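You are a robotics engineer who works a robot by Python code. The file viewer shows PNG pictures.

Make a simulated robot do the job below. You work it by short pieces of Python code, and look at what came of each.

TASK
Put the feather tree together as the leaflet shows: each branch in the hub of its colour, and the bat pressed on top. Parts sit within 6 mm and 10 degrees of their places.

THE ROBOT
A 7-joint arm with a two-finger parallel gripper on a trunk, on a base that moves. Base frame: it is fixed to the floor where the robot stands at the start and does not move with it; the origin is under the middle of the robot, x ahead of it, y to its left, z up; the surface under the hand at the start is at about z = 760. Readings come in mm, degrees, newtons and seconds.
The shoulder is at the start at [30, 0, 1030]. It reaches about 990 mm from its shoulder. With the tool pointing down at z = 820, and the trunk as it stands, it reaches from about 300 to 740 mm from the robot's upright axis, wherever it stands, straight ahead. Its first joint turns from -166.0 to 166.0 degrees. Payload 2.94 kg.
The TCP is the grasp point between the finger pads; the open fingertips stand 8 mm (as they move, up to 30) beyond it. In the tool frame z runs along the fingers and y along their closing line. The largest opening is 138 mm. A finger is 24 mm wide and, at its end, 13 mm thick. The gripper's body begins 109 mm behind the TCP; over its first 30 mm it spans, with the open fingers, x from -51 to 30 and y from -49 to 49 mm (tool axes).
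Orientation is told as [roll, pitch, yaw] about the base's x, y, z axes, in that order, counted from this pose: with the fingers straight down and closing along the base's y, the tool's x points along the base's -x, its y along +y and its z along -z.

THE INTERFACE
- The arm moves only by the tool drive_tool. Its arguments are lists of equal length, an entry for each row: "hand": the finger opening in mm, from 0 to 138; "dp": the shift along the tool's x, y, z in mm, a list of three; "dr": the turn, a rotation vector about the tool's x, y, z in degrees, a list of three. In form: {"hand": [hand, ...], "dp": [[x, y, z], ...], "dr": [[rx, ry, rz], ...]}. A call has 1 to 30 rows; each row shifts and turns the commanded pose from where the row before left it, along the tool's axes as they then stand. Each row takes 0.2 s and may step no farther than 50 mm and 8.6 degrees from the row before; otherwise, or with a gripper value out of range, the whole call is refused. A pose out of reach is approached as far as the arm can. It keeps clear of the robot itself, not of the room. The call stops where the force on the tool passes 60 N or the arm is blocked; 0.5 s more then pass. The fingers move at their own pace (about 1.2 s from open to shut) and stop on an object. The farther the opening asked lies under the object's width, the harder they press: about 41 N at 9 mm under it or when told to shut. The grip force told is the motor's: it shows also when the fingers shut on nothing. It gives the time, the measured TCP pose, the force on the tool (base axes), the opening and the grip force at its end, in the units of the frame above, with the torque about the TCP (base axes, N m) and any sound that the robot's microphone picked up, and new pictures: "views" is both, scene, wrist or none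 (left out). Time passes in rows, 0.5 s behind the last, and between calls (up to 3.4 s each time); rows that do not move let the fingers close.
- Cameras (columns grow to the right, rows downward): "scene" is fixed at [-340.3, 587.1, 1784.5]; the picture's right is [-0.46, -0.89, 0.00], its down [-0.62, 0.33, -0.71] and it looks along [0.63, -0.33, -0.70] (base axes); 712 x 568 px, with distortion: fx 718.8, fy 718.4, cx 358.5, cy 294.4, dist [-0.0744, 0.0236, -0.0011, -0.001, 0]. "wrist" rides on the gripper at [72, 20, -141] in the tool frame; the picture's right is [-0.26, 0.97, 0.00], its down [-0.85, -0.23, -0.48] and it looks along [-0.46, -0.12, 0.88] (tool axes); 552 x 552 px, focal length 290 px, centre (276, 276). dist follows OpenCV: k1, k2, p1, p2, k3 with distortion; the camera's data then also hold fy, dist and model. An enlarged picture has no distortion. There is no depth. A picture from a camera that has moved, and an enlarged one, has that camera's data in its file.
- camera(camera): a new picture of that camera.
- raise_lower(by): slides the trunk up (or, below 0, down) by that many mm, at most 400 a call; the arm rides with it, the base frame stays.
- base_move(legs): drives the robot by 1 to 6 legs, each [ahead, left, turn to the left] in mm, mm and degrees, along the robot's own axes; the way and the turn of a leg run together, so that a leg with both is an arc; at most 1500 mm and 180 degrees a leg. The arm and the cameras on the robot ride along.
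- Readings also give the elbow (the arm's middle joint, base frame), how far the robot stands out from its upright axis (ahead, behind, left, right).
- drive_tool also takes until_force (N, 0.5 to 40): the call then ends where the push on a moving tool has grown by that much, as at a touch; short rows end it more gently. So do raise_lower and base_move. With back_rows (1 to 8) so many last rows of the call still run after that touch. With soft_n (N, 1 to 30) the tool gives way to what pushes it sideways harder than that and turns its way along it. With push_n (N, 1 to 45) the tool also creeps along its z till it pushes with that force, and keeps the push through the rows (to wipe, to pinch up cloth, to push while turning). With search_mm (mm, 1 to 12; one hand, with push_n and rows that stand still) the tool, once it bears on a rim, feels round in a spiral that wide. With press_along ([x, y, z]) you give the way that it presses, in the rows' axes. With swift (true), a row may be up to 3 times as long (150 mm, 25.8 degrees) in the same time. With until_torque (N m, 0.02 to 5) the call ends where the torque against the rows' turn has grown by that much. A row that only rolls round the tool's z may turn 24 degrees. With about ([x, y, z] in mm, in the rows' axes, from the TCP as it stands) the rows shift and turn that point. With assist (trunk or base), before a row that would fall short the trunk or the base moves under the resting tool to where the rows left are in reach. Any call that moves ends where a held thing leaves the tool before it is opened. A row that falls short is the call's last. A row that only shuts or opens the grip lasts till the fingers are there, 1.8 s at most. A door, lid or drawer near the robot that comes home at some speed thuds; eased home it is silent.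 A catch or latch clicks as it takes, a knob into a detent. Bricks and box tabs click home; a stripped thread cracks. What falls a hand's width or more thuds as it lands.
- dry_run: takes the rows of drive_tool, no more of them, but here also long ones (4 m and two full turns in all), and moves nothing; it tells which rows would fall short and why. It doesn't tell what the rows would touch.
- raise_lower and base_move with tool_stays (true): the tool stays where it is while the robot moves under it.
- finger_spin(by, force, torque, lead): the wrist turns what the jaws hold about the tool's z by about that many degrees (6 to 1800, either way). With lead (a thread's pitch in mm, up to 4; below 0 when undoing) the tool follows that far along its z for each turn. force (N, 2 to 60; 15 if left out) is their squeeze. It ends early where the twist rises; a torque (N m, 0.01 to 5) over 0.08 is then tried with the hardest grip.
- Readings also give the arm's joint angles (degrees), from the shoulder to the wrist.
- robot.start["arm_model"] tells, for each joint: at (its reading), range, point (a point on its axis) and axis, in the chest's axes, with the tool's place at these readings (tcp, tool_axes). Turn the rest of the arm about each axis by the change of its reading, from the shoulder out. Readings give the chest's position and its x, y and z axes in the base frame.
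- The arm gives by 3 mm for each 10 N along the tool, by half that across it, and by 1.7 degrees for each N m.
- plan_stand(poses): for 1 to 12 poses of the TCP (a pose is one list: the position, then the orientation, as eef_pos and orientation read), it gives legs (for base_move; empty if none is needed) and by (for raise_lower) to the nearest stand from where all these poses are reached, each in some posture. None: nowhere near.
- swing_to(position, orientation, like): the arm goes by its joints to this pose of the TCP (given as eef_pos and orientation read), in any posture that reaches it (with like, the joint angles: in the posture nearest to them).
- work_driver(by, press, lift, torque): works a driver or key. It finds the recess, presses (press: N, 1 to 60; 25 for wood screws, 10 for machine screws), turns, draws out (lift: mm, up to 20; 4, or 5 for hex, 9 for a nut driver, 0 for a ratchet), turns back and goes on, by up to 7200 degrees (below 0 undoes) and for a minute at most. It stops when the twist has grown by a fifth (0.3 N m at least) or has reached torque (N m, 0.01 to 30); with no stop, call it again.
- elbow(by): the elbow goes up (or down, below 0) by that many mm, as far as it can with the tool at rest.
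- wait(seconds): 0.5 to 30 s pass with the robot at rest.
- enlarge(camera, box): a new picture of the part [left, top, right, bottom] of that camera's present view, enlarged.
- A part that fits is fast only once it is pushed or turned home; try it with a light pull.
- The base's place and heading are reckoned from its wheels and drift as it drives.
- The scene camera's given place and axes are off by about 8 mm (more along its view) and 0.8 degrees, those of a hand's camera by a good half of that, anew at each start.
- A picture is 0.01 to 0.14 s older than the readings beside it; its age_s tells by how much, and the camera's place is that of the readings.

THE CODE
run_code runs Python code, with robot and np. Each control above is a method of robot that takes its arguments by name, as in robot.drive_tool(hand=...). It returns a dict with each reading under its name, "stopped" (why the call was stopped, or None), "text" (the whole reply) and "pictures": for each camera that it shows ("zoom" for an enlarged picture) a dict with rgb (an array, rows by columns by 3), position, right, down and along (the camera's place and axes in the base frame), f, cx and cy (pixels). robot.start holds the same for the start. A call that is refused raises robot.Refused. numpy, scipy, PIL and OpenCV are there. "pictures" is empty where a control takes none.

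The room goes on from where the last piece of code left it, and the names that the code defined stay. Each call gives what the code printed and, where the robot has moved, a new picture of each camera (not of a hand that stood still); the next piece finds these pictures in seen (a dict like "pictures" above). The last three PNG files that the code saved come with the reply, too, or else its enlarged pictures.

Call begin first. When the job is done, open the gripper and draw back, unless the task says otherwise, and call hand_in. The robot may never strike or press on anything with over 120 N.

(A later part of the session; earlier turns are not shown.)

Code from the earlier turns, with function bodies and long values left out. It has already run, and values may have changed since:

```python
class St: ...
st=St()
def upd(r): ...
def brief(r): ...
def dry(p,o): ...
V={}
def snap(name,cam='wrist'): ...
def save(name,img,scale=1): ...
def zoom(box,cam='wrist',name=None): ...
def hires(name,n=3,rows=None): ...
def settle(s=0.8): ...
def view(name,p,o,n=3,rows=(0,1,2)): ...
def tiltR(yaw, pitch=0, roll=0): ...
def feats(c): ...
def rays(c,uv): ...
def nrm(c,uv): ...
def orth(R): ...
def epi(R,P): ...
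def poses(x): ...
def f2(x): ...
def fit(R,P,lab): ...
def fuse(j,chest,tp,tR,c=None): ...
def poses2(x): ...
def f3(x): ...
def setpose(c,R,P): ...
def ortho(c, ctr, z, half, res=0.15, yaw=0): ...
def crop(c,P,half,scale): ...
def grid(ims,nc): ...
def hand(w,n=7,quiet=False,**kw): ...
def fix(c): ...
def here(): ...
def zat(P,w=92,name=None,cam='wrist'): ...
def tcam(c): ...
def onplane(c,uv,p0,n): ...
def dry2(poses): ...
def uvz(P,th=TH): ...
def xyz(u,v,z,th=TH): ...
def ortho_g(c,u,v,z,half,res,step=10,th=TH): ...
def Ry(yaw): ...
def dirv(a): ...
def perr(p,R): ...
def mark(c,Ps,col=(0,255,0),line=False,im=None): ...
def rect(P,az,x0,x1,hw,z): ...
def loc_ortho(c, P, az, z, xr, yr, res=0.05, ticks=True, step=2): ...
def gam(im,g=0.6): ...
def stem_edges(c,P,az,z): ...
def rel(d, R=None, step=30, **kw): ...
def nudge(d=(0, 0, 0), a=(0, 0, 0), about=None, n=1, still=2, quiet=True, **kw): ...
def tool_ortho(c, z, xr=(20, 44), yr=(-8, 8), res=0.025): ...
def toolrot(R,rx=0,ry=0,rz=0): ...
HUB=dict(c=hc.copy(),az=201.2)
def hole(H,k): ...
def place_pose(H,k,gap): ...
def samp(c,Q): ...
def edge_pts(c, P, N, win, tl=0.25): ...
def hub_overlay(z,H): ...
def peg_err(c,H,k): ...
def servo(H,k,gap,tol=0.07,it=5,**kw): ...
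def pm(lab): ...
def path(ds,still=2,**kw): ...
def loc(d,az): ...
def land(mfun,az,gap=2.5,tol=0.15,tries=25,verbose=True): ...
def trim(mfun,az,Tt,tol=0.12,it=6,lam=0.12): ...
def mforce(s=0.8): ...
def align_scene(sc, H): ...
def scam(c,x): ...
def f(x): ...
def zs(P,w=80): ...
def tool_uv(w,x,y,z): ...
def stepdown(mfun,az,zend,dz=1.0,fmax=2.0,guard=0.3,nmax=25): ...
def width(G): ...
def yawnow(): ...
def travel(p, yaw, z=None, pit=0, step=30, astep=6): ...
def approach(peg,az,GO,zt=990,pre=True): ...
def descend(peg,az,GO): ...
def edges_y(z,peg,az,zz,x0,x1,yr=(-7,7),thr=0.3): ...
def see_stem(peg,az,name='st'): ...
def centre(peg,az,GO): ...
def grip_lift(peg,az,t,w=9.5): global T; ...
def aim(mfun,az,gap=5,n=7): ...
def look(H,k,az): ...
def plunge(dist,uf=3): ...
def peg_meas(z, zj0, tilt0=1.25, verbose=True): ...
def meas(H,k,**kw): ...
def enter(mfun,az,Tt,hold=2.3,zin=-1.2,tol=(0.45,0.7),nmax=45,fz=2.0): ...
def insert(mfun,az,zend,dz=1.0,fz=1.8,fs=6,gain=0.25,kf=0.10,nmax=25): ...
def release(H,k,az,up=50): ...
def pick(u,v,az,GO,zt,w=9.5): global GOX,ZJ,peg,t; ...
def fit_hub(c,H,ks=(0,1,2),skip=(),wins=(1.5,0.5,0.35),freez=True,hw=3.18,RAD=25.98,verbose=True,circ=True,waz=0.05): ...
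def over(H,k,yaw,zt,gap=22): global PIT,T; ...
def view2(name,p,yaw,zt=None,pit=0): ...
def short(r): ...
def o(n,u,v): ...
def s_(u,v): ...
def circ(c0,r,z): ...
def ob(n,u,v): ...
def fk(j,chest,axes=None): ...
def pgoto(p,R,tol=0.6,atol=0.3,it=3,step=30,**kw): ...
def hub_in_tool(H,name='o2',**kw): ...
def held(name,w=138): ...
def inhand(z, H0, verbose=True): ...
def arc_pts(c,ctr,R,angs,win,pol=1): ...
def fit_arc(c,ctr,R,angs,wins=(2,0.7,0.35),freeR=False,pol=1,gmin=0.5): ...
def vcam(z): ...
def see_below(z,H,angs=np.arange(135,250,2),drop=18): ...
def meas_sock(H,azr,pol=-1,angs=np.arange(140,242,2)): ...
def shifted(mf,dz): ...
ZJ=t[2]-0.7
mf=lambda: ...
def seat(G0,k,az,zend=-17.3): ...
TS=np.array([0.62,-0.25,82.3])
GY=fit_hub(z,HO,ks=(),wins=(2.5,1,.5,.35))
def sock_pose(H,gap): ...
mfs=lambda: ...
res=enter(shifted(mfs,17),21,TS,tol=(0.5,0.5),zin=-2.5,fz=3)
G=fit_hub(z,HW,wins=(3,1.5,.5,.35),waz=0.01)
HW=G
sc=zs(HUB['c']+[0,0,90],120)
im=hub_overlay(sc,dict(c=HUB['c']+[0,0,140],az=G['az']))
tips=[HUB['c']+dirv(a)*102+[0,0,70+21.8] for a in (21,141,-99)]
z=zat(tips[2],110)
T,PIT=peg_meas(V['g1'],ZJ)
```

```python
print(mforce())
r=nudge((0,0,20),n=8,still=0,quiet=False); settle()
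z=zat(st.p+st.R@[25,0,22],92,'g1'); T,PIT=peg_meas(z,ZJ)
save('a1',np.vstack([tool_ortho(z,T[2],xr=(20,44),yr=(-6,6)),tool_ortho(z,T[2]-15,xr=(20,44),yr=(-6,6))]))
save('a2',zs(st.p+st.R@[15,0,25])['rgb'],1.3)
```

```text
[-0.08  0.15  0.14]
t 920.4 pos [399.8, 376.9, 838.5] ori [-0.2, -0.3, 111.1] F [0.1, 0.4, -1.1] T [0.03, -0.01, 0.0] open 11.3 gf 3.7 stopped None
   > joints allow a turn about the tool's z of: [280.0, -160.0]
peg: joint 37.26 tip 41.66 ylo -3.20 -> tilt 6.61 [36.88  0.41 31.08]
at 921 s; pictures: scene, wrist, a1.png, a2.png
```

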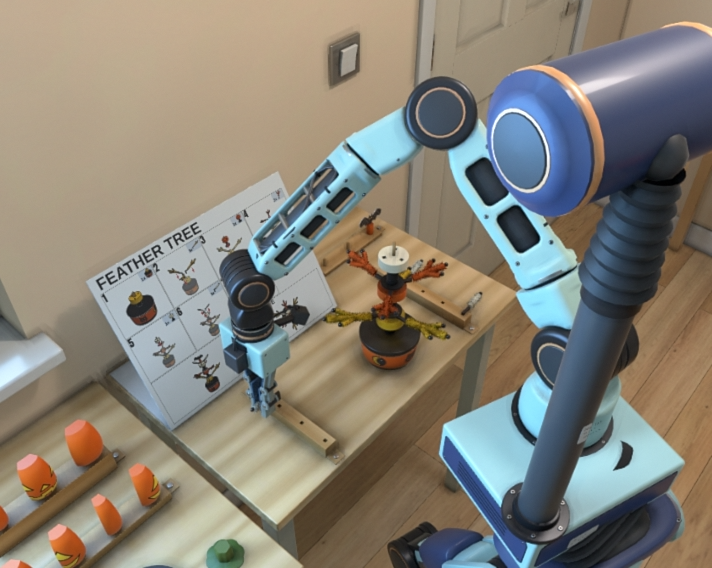

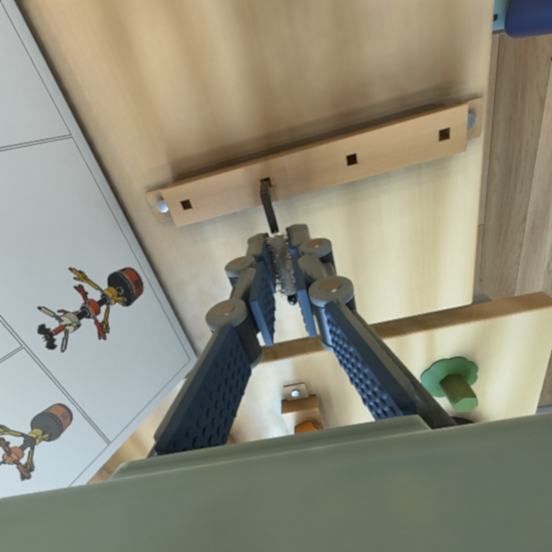

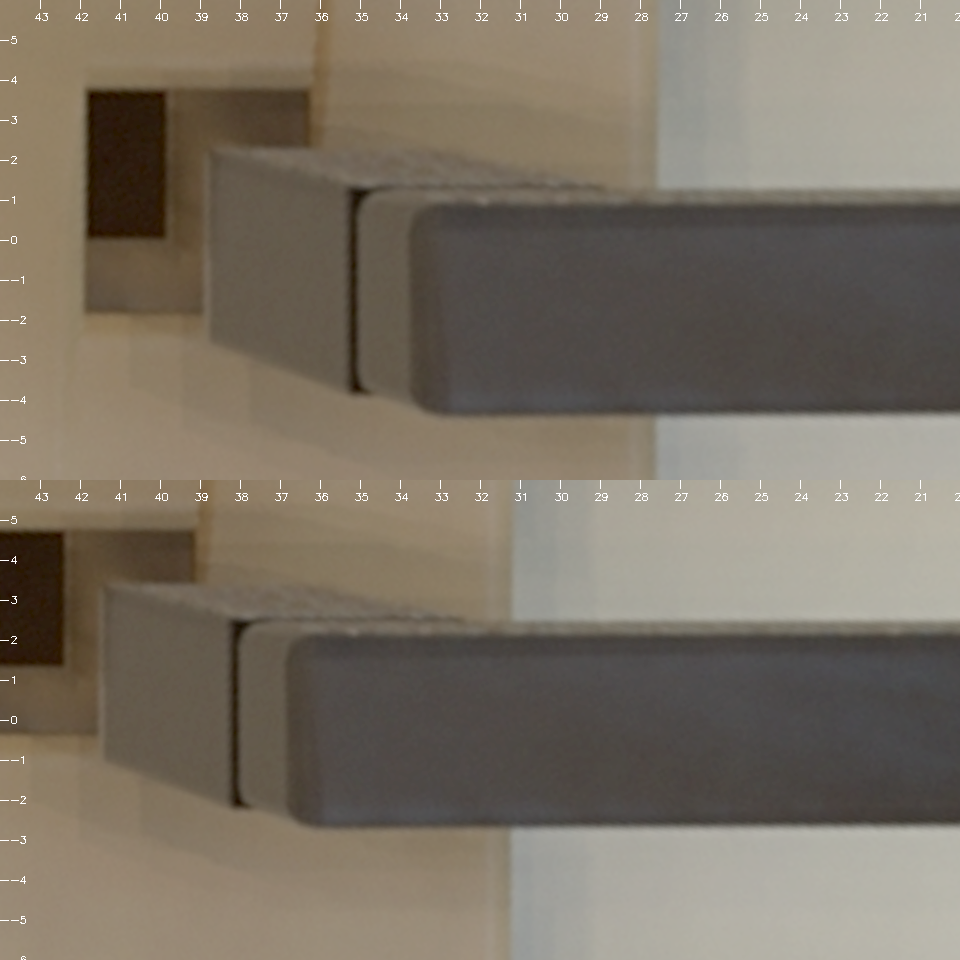

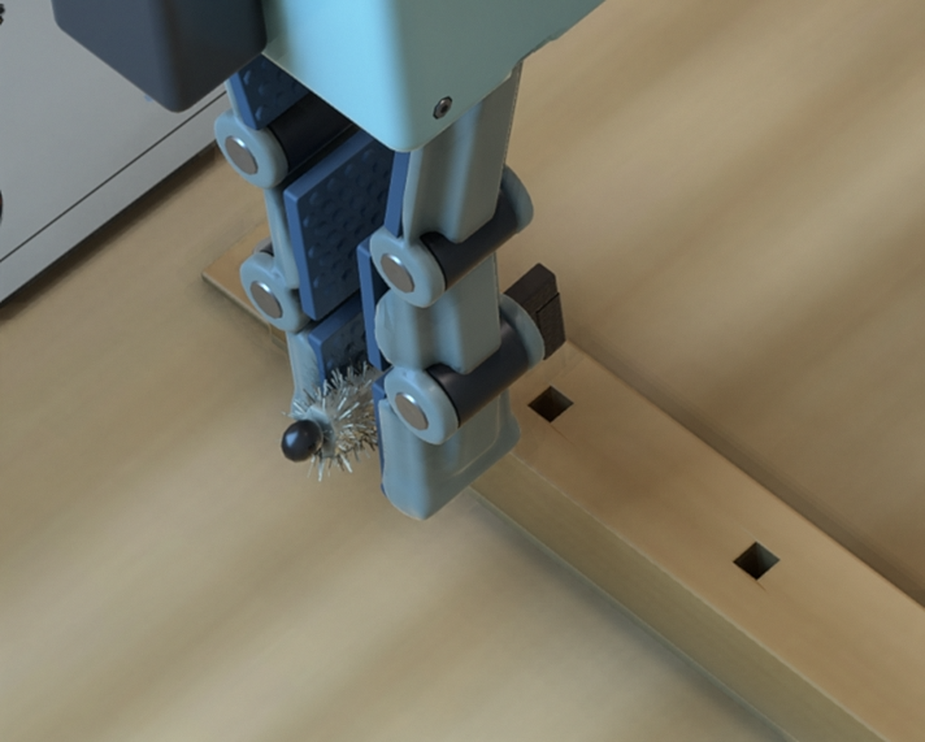

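```python
T=np.array([35.55,-0.2,33.1]); PIT=-3.2; KS=(0,1,2)
G=over(HW,2,81,1100)
print(G,T,PIT)
```

```text
pgoto it 0 err [ 0.35 -0.92  0.6 ] [-0.13 -0.    0.38] F [-0.7, 0.2, 0.0] j [49.1, 8.6, 71.5, 109.4, -5.8, 66.2, -56.2]
pgoto it 0 err [0.25 0.1  0.81] [-0.39 -0.51 -0.16] F [0.9, -0.5, -0.1] j [47.7, 10.5, 70.7, 110.4, -7.3, 64.9, -55.5]
peg: joint 37.26 tip 40.66 ylo -3.18 -> tilt 2.73 [35.41  0.16 33.42]
hub [ 454.6    97.96 1004.94] 200.94 med 0.021
  to hole (along,left,z) [ -0.73  -0.57 -21.86] rot [-0.85 -0.44 -0.2 ]
open 11.3 gf 3.8
{'c': array([ 454.6 ,   97.96, 1004.94]), 'az': np.float64(200.93612206581204), 'med': np.float64(0.02092496154112642)} [35.41  0.16 33.42] -2.732534623803079
at 931 s; pictures: scene, wrist, a2.png, a1.png
```

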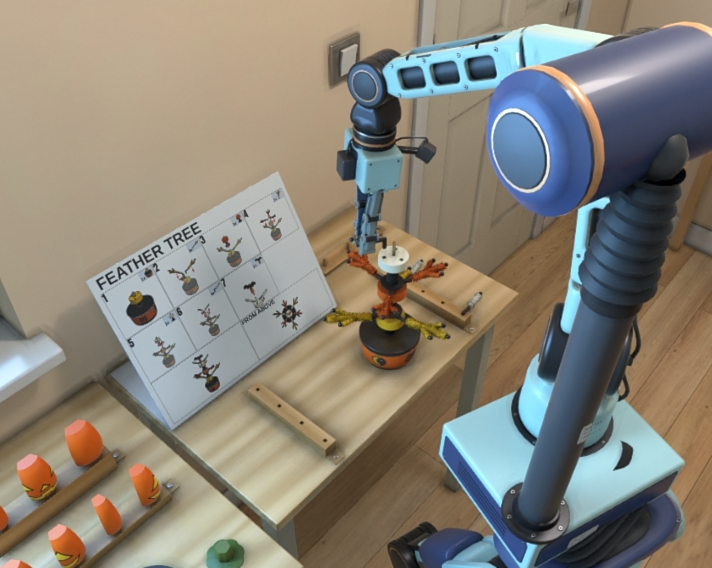

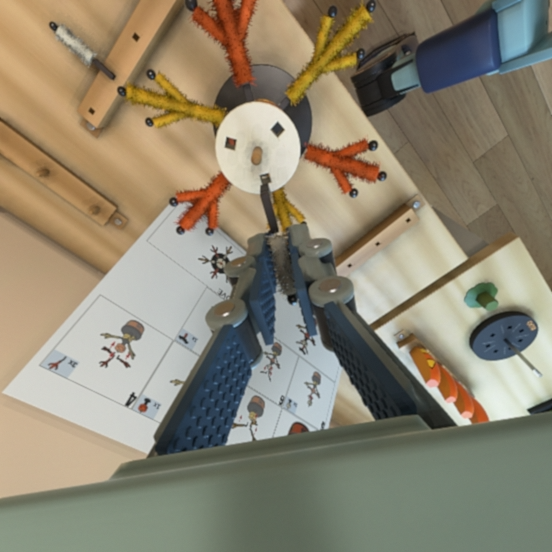

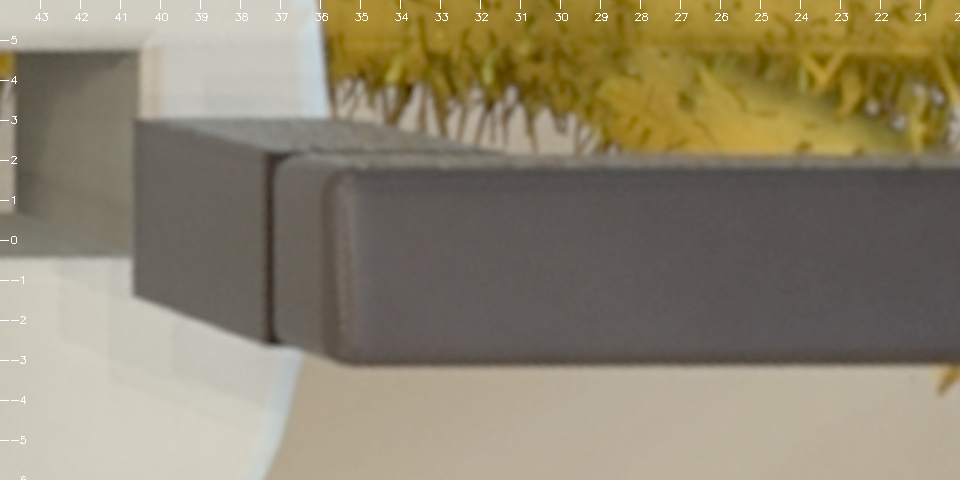

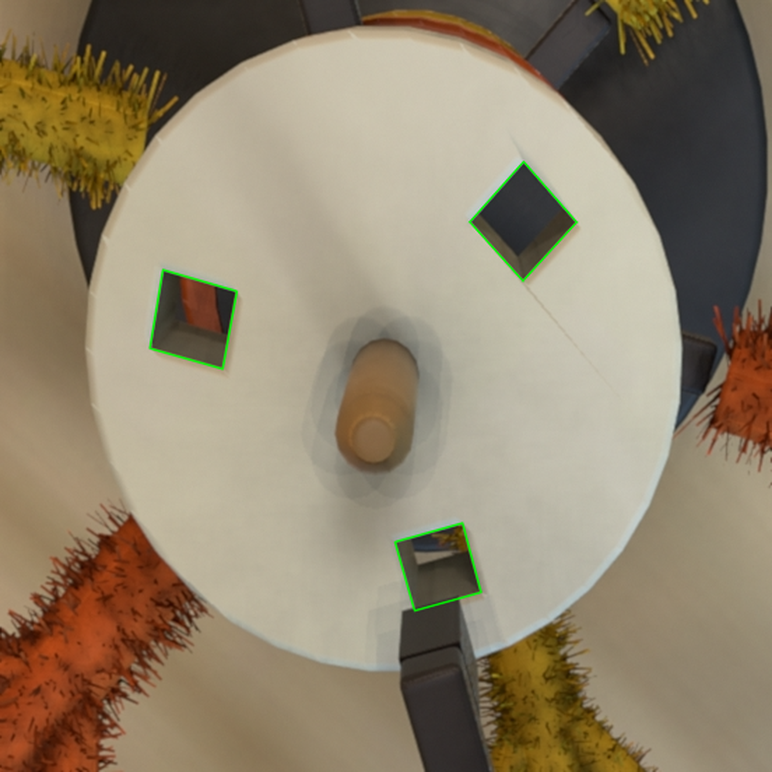

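```python
res=seat(G,2,81)
```

```text
e [ 0.76  0.54 21.92] rot [ 0.52 -0.74  0.2 ] F [-0.15 -0.22  0.08]
  e [ 0.45  0.66 16.96] rot [-0.13 -0.05  0.18] F [ 0.32  0.12 -0.25]
  e [-0.71 -0.27 10.15] rot [-0.12 -0.01  0.19] F [ 0.56  0.28 -0.17]
  e [-0.77 -0.24  4.36] rot [-0.12 -0.07  0.18] F [ 0.05  0.02 -0.36]
  e [-1.37  0.    2.63] rot [-0.17 -0.03  0.17] F [ 0.13  0.14 -0.3 ]
  e [-0.12  0.64  2.64] rot [-0.15 -0.05  0.18] F [-0.12  0.09 -0.26]
  e [-0.14  0.64  1.57] rot [-0.13 -0.04  0.18] F [ 0.06 -0.    0.04]
  e [0.71 0.35 1.52] rot [-0.16 -0.02  0.18] F [-0.01  0.01 -0.08]
  e [ 0.2  -0.33  0.56] rot [-0.15 -0.03  0.25] F [-0.16 -0.11  0.05]
  e [ 0.18 -0.27 -0.5 ] rot [-0.11 -0.02  0.33] F [0.39 0.27 0.09]
  e [ 0.18 -0.26 -1.55] rot [-0.13 -0.04  0.39] F [ 0.16 -0.01 -0.07]
('in', array([ 0.18, -0.26, -1.55]))
  down [ 0.53 -0.56 -2.58] rot [-0.14 -0.07  0.45] F [-0.22 -0.03 -0.09] gf 3.9
  down [ 1.14  0.05 -3.62] rot [-0.2  -0.02  0.41] F [ 0.06 -0.02 -0.16] gf 3.8
  down [ 0.44 -0.74 -4.62] rot [-0.17 -0.04  0.46] F [ 0.12 -0.   -0.01] gf 4.0
  down [-0.03 -0.65 -6.29] rot [-0.15 -0.05  0.52] F [-0.06  0.   -0.19] gf 3.8
  down [ 0.16 -0.68 -7.31] rot [-0.16 -0.04  0.53] F [ 0.01  0.37 -0.23] gf 3.9
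  down [ 0.14  0.67 -8.29] rot [-0.14 -0.04  0.52] F [0.   0.31 0.13] gf 3.7
  down [ 0.12  0.69 -8.3 ] rot [-0.13 -0.04  0.52] F [-0.11  0.39 -0.03] gf 3.6
  down [ 0.47 -0.56 -9.34] rot [-0.17 -0.08  0.52] F [-0.25 -0.01 -0.07] gf 3.8
  down [ -0.72  -0.18 -10.66] rot [-0.17 -0.01  0.54] F [0.02 0.13 0.26] gf 4.5
  down [ -0.57  -0.19 -12.16] rot [-0.17 -0.06  0.51] F [-0.05 -0.05  0.13] gf 3.9
  down [ -0.36  -0.4  -13.13] rot [-0.14 -0.03  0.49] F [ 0.32  0.03 -0.07] gf 3.7
  down [ -0.09   0.85 -14.57] rot [-0.11 -0.06  0.44] F [ 0.13 -0.25  0.03] gf 3.4
  down [ -0.1    0.86 -14.56] rot [-0.11 -0.06  0.42] F [ 0.18  0.08 -0.49] gf 3.5
  down [  0.07   0.04 -14.79] rot [-0.13  0.11  0.47] F [0.49 0.02 2.59] gf 3.6
('force', array([  0.07,   0.04, -14.79]))
at [ -0.21   0.83 -14.8 ] rot [-0.12  0.11  0.48] F [0.63 0.15 2.03] open 11.1 3.2
at 962 s; pictures: scene, wrist, a1.png, a2.png
```

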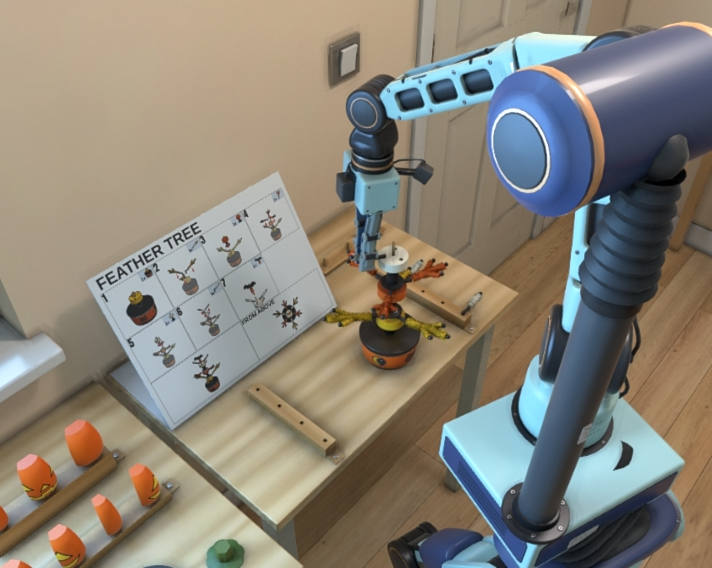

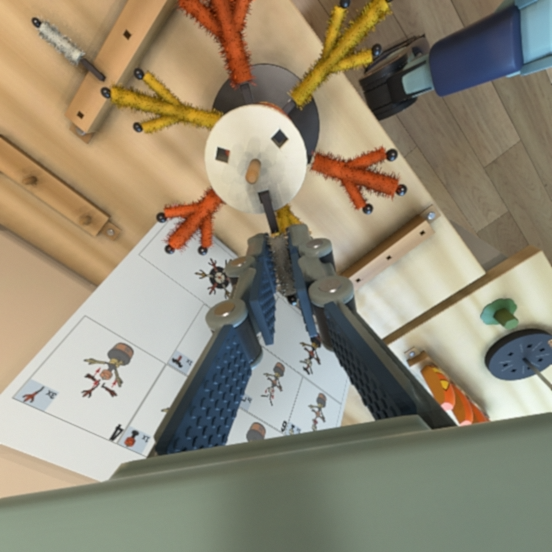

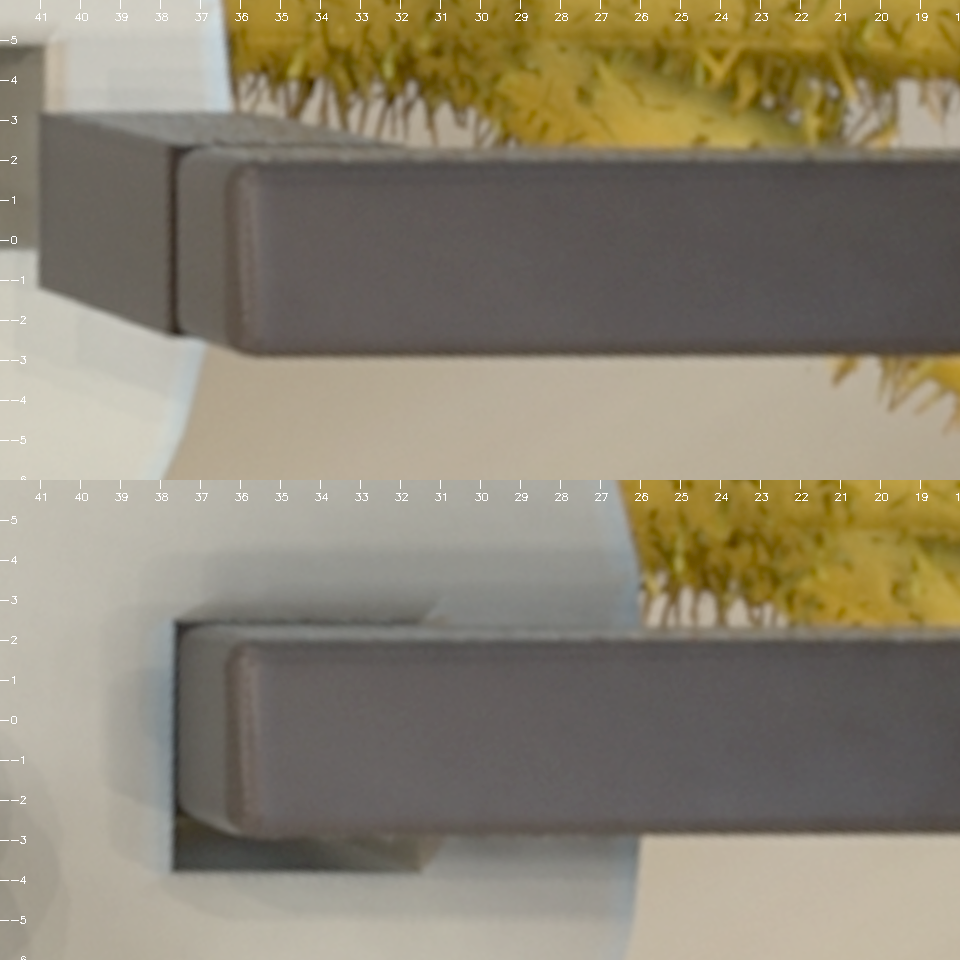

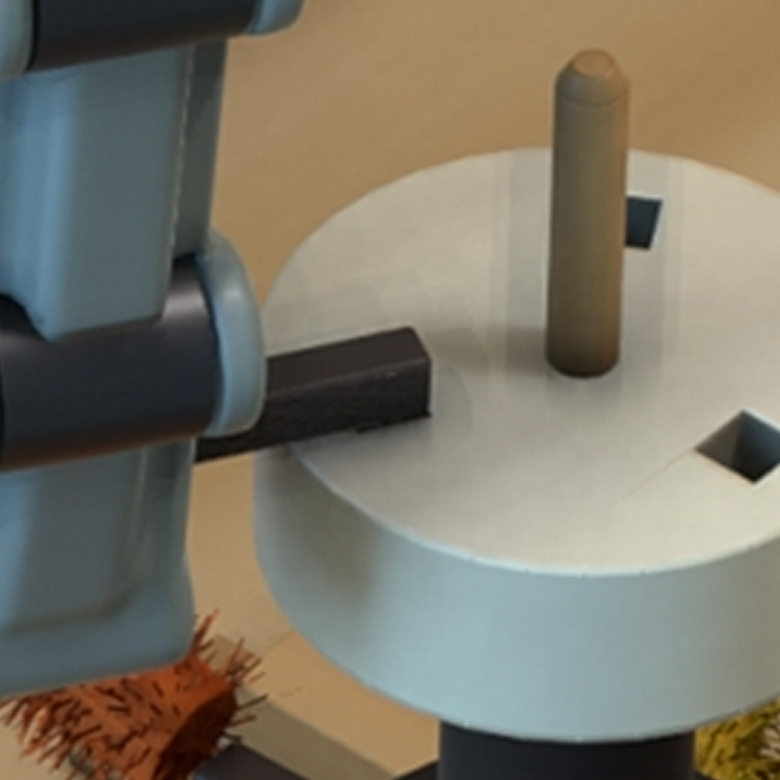

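```python
release(HW,2,81)
```

```text
at 968 s; pictures: scene, wrist, a1.png, a2.png
```

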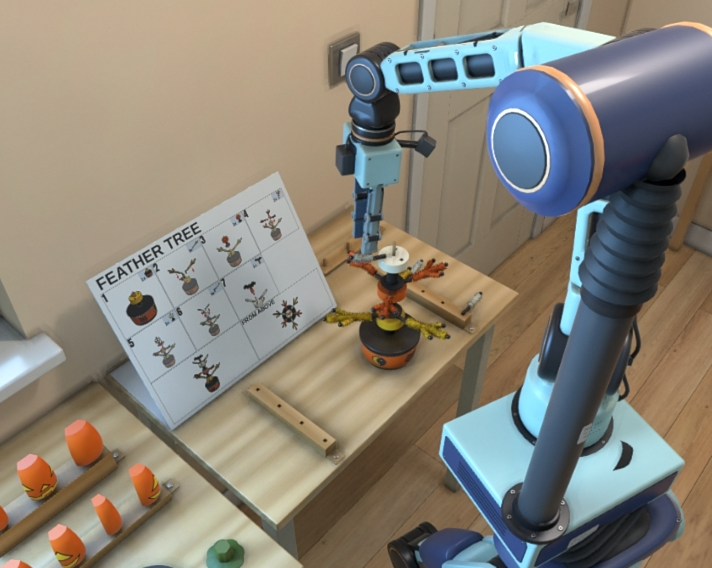

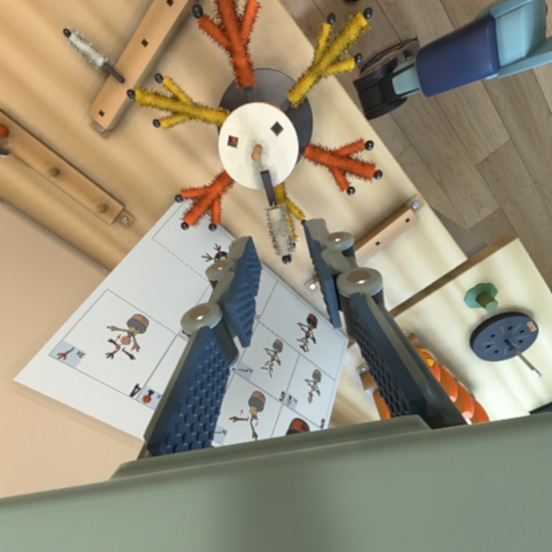

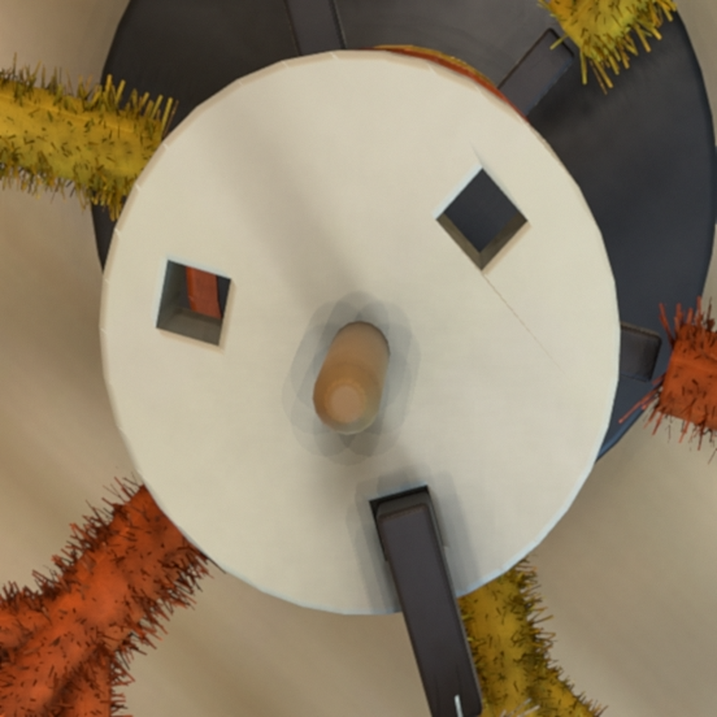

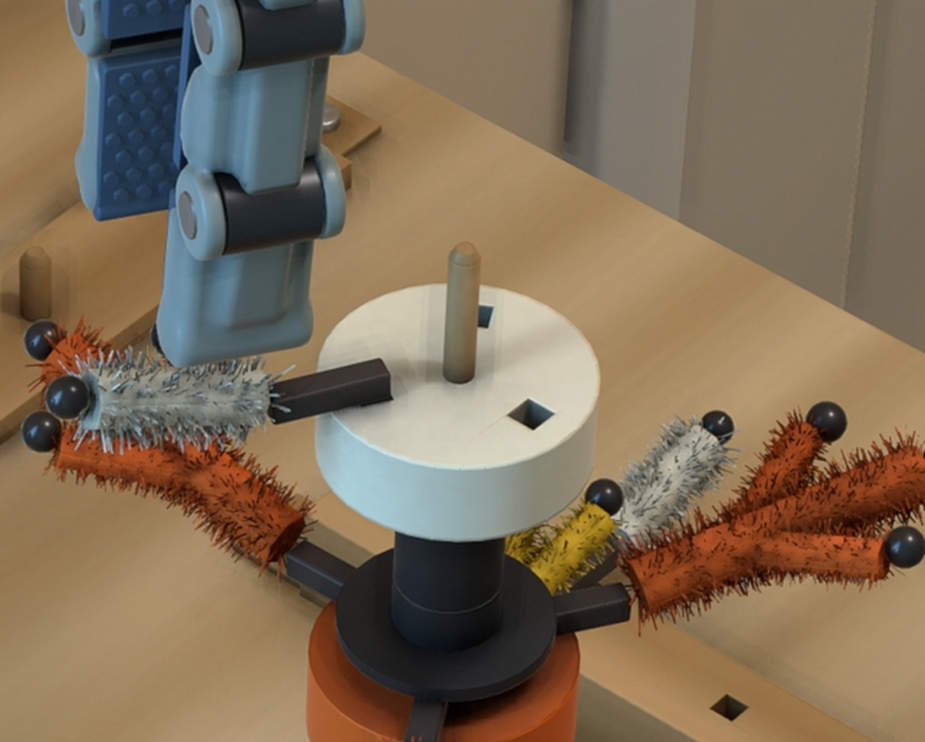

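```python
pick(547,-226,-69.1,34,1100)
```

```text
pgoto it 0 err [ 1.59  0.63 -0.27] [ 0.02 -0.06 -0.01] F [0.0, 0.6, 0.0] j [26.7, 41.9, 26.2, 96.9, -23.8, 46.9, 79.3]
hole back -2.61 sides 4.15 -2.17 hole in tool [33.43  2.78 64.47]
pgoto it 0 err [-0.36  1.36  0.23] [ 0.07 -0.06 -0.02] F [-0.3, -0.2, -1.5] j [25.8, 44.1, 25.0, 96.3, -24.6, 45.2, 79.7]
hole back -3.01 sides 2.99 -3.41 hole in tool [31.92 -0.43 22.55]
hole back -3.45 sides 3.31 -3.05 hole in tool [33.95 -0.72 21.68]
hole back -2.49 sides 2.85 -3.55 hole in tool [33.8   0.66 22.24]
hole back -3.17 sides 3.17 -3.21 hole in tool [33.77  0.64 22.22]
hole back -3.77 sides 3.07 -3.31 hole in tool [35.07 -0.44 21.72]
open 10.9 gf 4.2 F [-0.15, 0.06, -0.17]
t 993.4 pos [604.8, -46.3, 824.9] ori [-0.1, -0.1, -69.1] F [0.0, -0.7, -0.4] T [0.02, 0.03, 0.0] open 10.9 gf 4.7 stopped None
   > joints allow a turn about the tool's z of: [150.0, -280.0]
T [35.24 -0.44 36.02] open 10.9 gf 4.9
at 995 s; pictures: scene, wrist, a1.png, a2.png, a3.png
```

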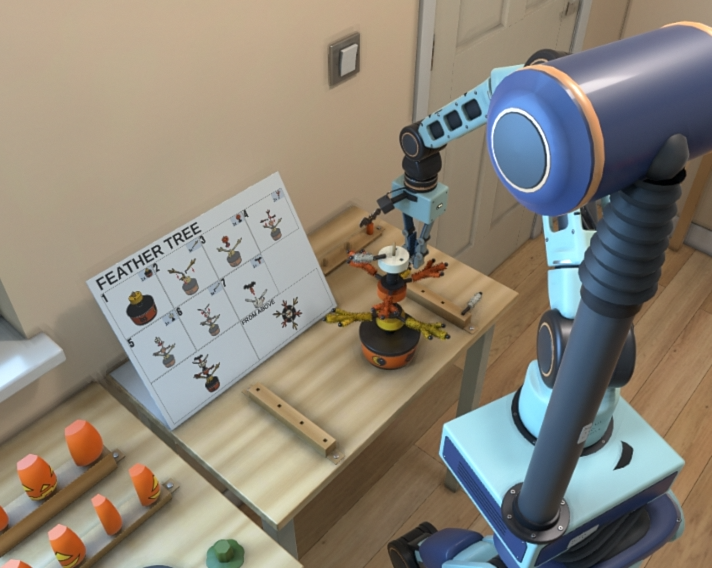

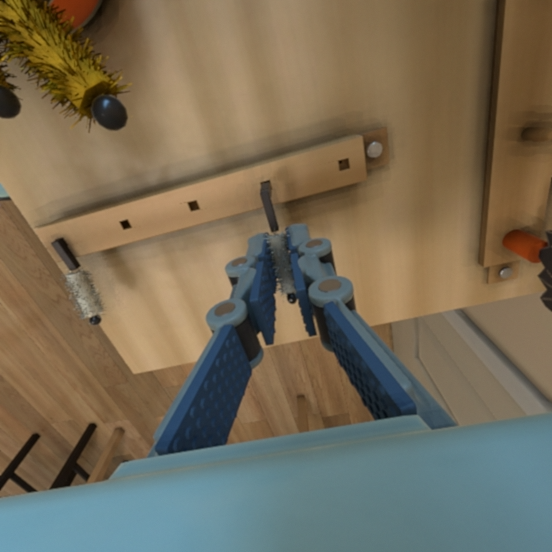

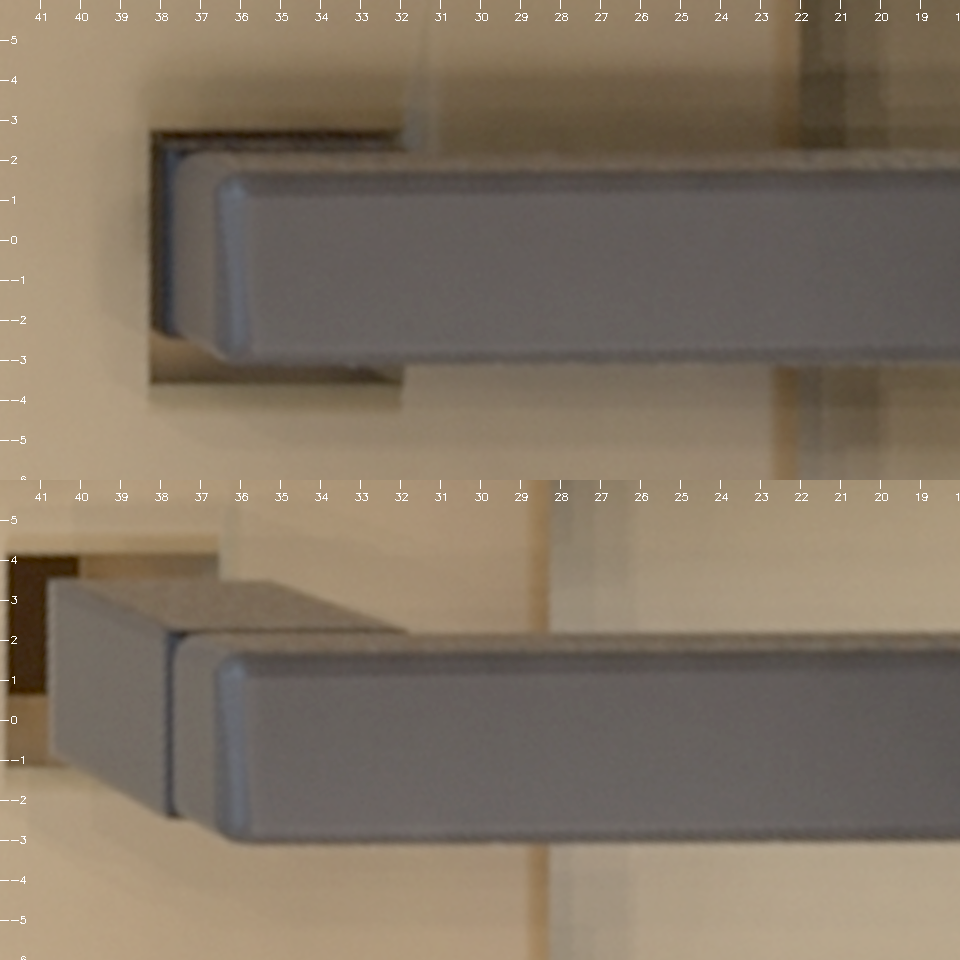

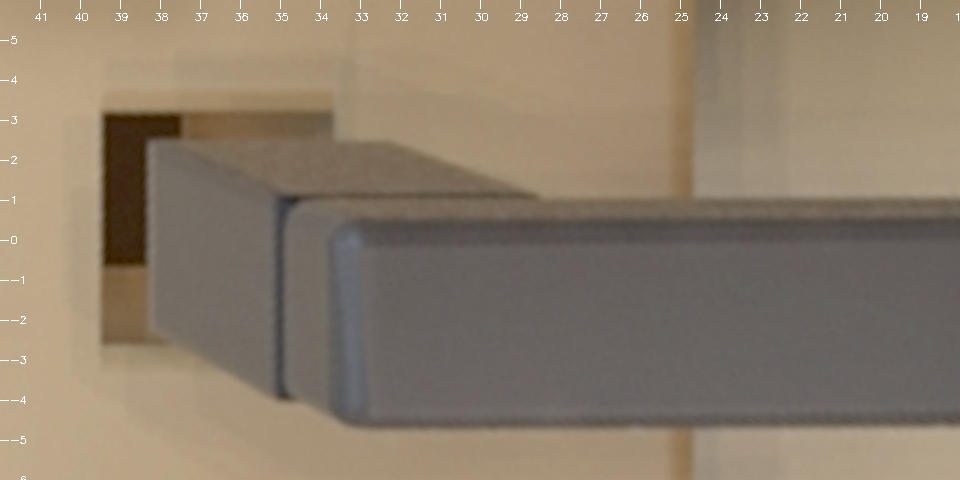

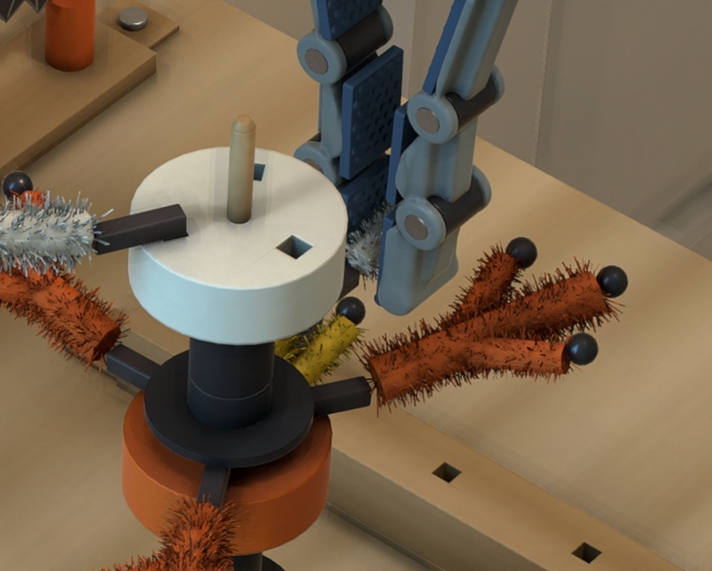

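```python
T,PIT=peg_meas(V['g1'],ZJ); print(T,PIT)
assert abs(PIT)<4
KS=(0,1)
G=over(HW,1,-39,1100); print(G,T,PIT)
```

```text
peg: joint 38.00 tip 41.02 ylo -3.00 -> tilt 1.60 [35.38 -0.02 35.8 ]
[35.38 -0.02 35.8 ] -1.6014401297657115
pgoto it 0 err [ 0.66 -0.43  1.29] [ 0.04  0.16 -0.19] F [-0.5, 0.1, 0.2] j [31.6, 7.0, 42.0, 106.5, -6.5, 67.2, 51.4]
pgoto it 0 err [ 0.96  0.38 -0.72] [0.02 0.12 0.29] F [0.1, 0.6, -1.4] j [31.4, 7.5, 41.8, 107.8, -6.9, 65.6, 52.2]
peg: joint 38.00 tip 40.88 ylo -3.02 -> tilt 1.04 [35.17 -0.08 36.15]
hub [ 454.41   98.26 1005.33] 200.64 med 0.018
  to hole (along,left,z) [ -0.12   0.17 -23.08] rot [ 0.38  0.56 -0.04]
open 10.9 gf 4.6
{'c': array([ 454.41,   98.26, 1005.33]), 'az': np.float64(200.6436451255116), 'med': np.float64(0.01818840825845046)} [35.17 -0.08 36.15] -1.0391250073259883
at 1004 s; pictures: scene, wrist, a2.png, a1.png
```

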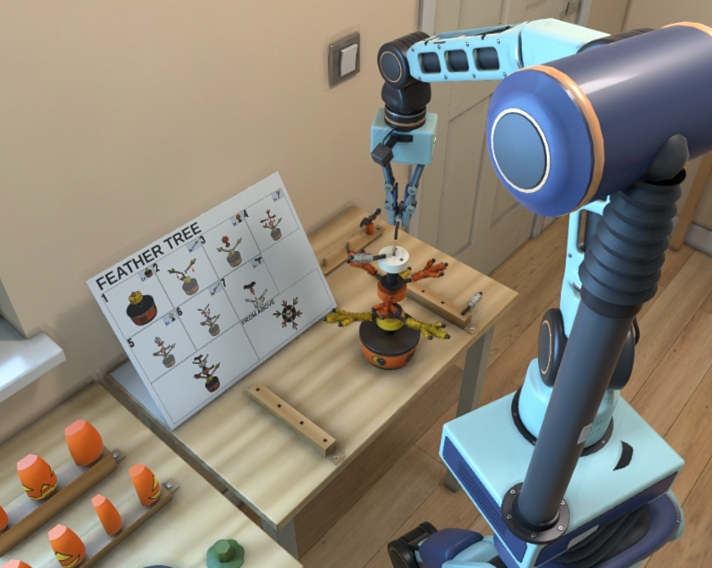

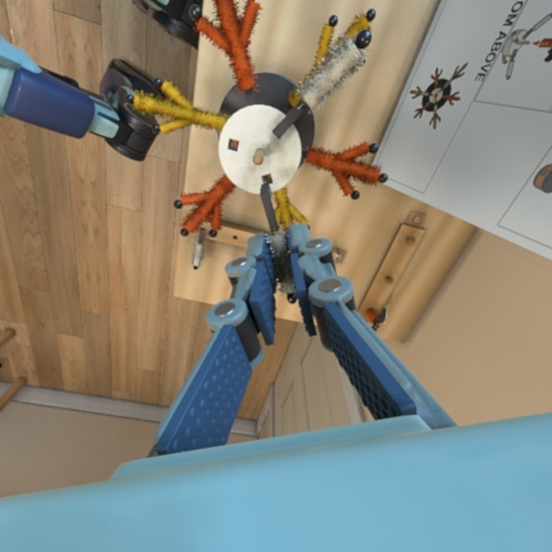

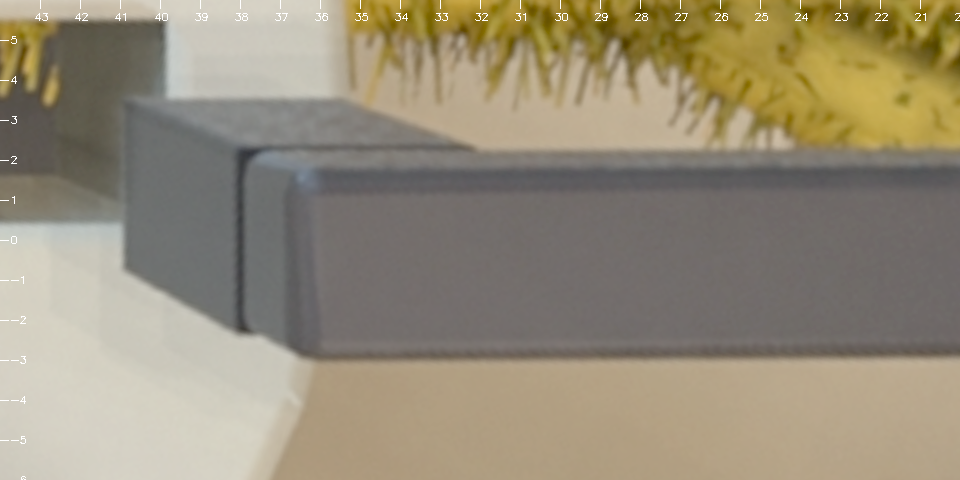

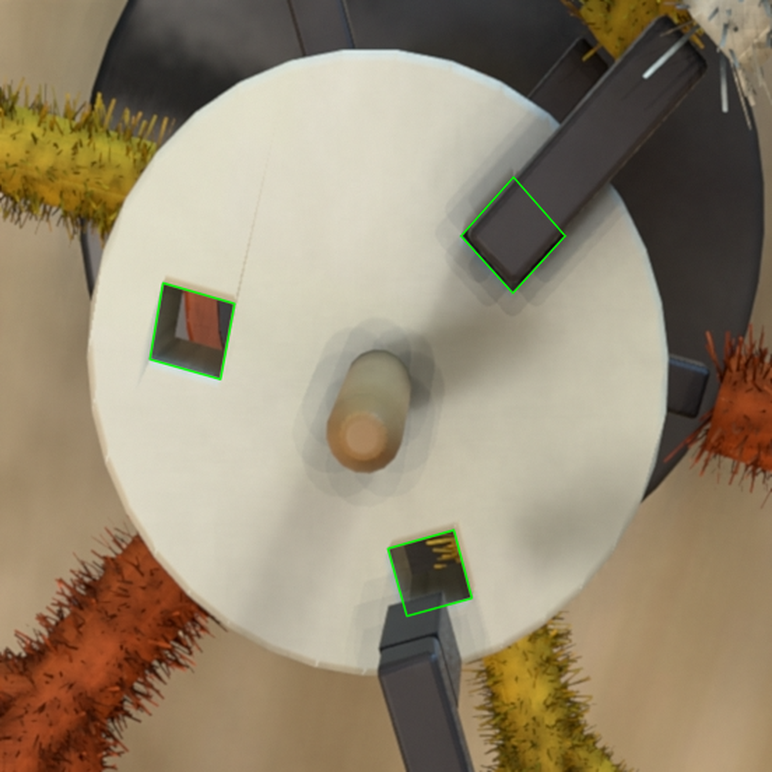

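```python
res=seat(G,1,-39)
```

```text
e [ 0.12 -0.17 23.06] rot [ 0.06 -0.67  0.05] F [ 0.02  0.15 -0.69]
  e [ 0.12  0.36 16.36] rot [-0.06 -0.12  0.05] F [-0.37  0.27  0.12]
  e [ 0.24  0.49 10.61] rot [-0.03 -0.19  0.05] F [-0.28  0.07 -0.41]
  e [-0.88  0.23  4.82] rot [-0.01 -0.16  0.04] F [-0.27  0.06 -0.25]
  e [0.13 0.48 3.28] rot [-0.03 -0.15  0.04] F [ 0.17 -0.25 -0.08]
  e [0.11 0.48 2.23] rot [-0.   -0.18  0.04] F [-0.03 -0.27 -0.24]
  e [ 0.33 -0.49  1.22] rot [-0.03 -0.13  0.02] F [-0.1  -0.08 -0.12]
  e [ 0.33 -0.47  0.18] rot [-0.02 -0.15  0.02] F [ 0.19 -0.2  -0.12]
  e [ 0.39  0.37 -0.82] rot [-0.04 -0.13 -0.09] F [-0.2  -0.25  0.15]
  e [ 0.37  0.44 -1.86] rot [-0.08 -0.11 -0.1 ] F [-0.27 -0.11  0.22]
('in', array([ 0.37,  0.44, -1.86]))
  down [ 0.04  0.53 -2.79] rot [-0.05 -0.15 -0.09] F [ 0.2  -0.18 -0.1 ] gf 4.5
  down [ 0.81  0.37 -3.84] rot [-0.05 -0.12 -0.2 ] F [-0.2  -0.01 -0.08] gf 4.5
  down [ 0.01  0.52 -3.8 ] rot [-0.01 -0.14 -0.14] F [0.   0.28 0.19] gf 4.8
  down [ 0.2  -0.47 -4.81] rot [-0.03 -0.16 -0.15] F [0.24 0.07 0.08] gf 4.0
  down [ 0.04 -0.01 -6.2 ] rot [-0.06 -0.12 -0.16] F [-0.12 -0.11  0.03] gf 4.2
  down [ 0.04  0.01 -7.23] rot [-0.07 -0.15 -0.16] F [ 0.17 -0.1  -0.26] gf 4.9
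  down [ 0.02  0.01 -8.21] rot [-0.08 -0.16 -0.15] F [-0.33 -0.45 -0.11] gf 4.8
  down [ 0.73 -0.11 -9.34] rot [-0.05 -0.11 -0.24] F [-0.35  0.16 -0.4 ] gf 4.3
  down [  0.01   0.04 -10.34] rot [-0.03 -0.13 -0.19] F [ 0.29 -0.14  0.25] gf 4.4
  down [ -0.54  -0.28 -11.7 ] rot [-0.07 -0.18 -0.07] F [ 0.31 -0.27 -0.01] gf 4.2
  down [ -0.25  -0.45 -13.28] rot [-0.02 -0.22 -0.09] F [ 0.02 -0.05 -0.04] gf 4.4
  down [  0.02   0.08 -13.93] rot [-0.01 -0.12 -0.27] F [ 0.23 -0.08 -0.1 ] gf 4.9
  down [  0.02   0.03 -14.99] rot [-0.08 -0.12 -0.26] F [ 0.21 -0.08  0.09] gf 4.4
  down [  0.01   0.09 -15.62] rot [-0.   -0.04 -0.3 ] F [0.25 0.03 2.66] gf 4.4
('force', array([  0.01,   0.09, -15.62]))
at [  0.01   0.08 -15.62] rot [-0.03 -0.04 -0.3 ] F [ 0.62 -0.01  2.6 ] open 10.9 4.1
at 1035 s; pictures: scene, wrist, a1.png, a2.png
```

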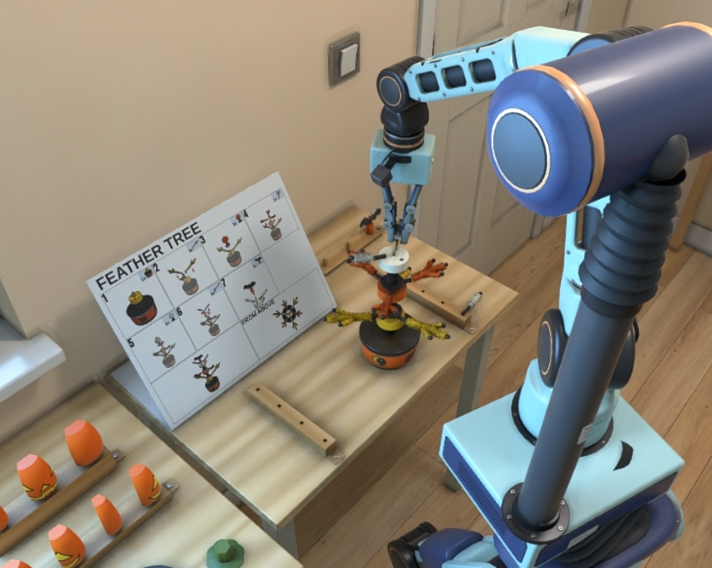

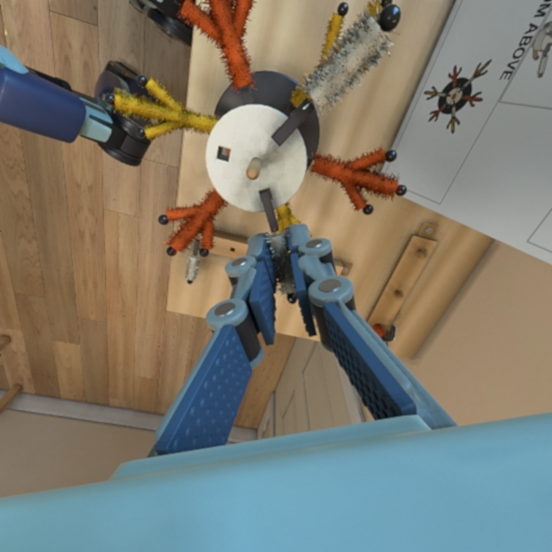

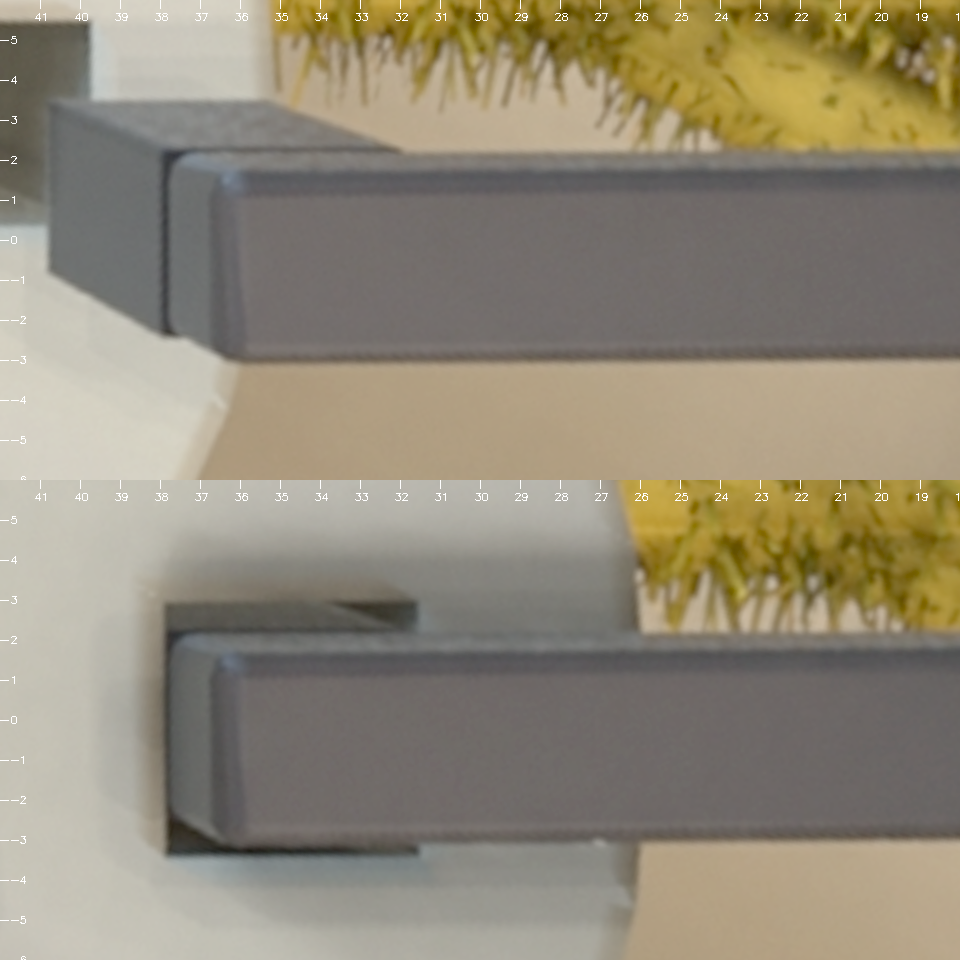

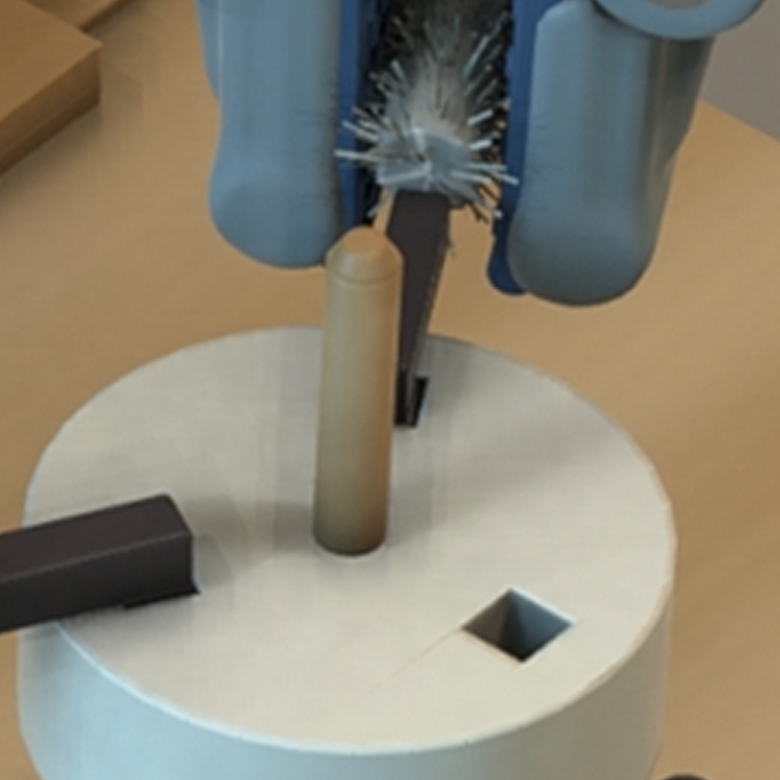

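```python
release(HW,1,-39)
save('a3',zs(xyz(420,-190,880),200)['rgb'],1.2)
```

```text
at 1040 s; pictures: scene, wrist, a1.png, a2.png, a3.png
```

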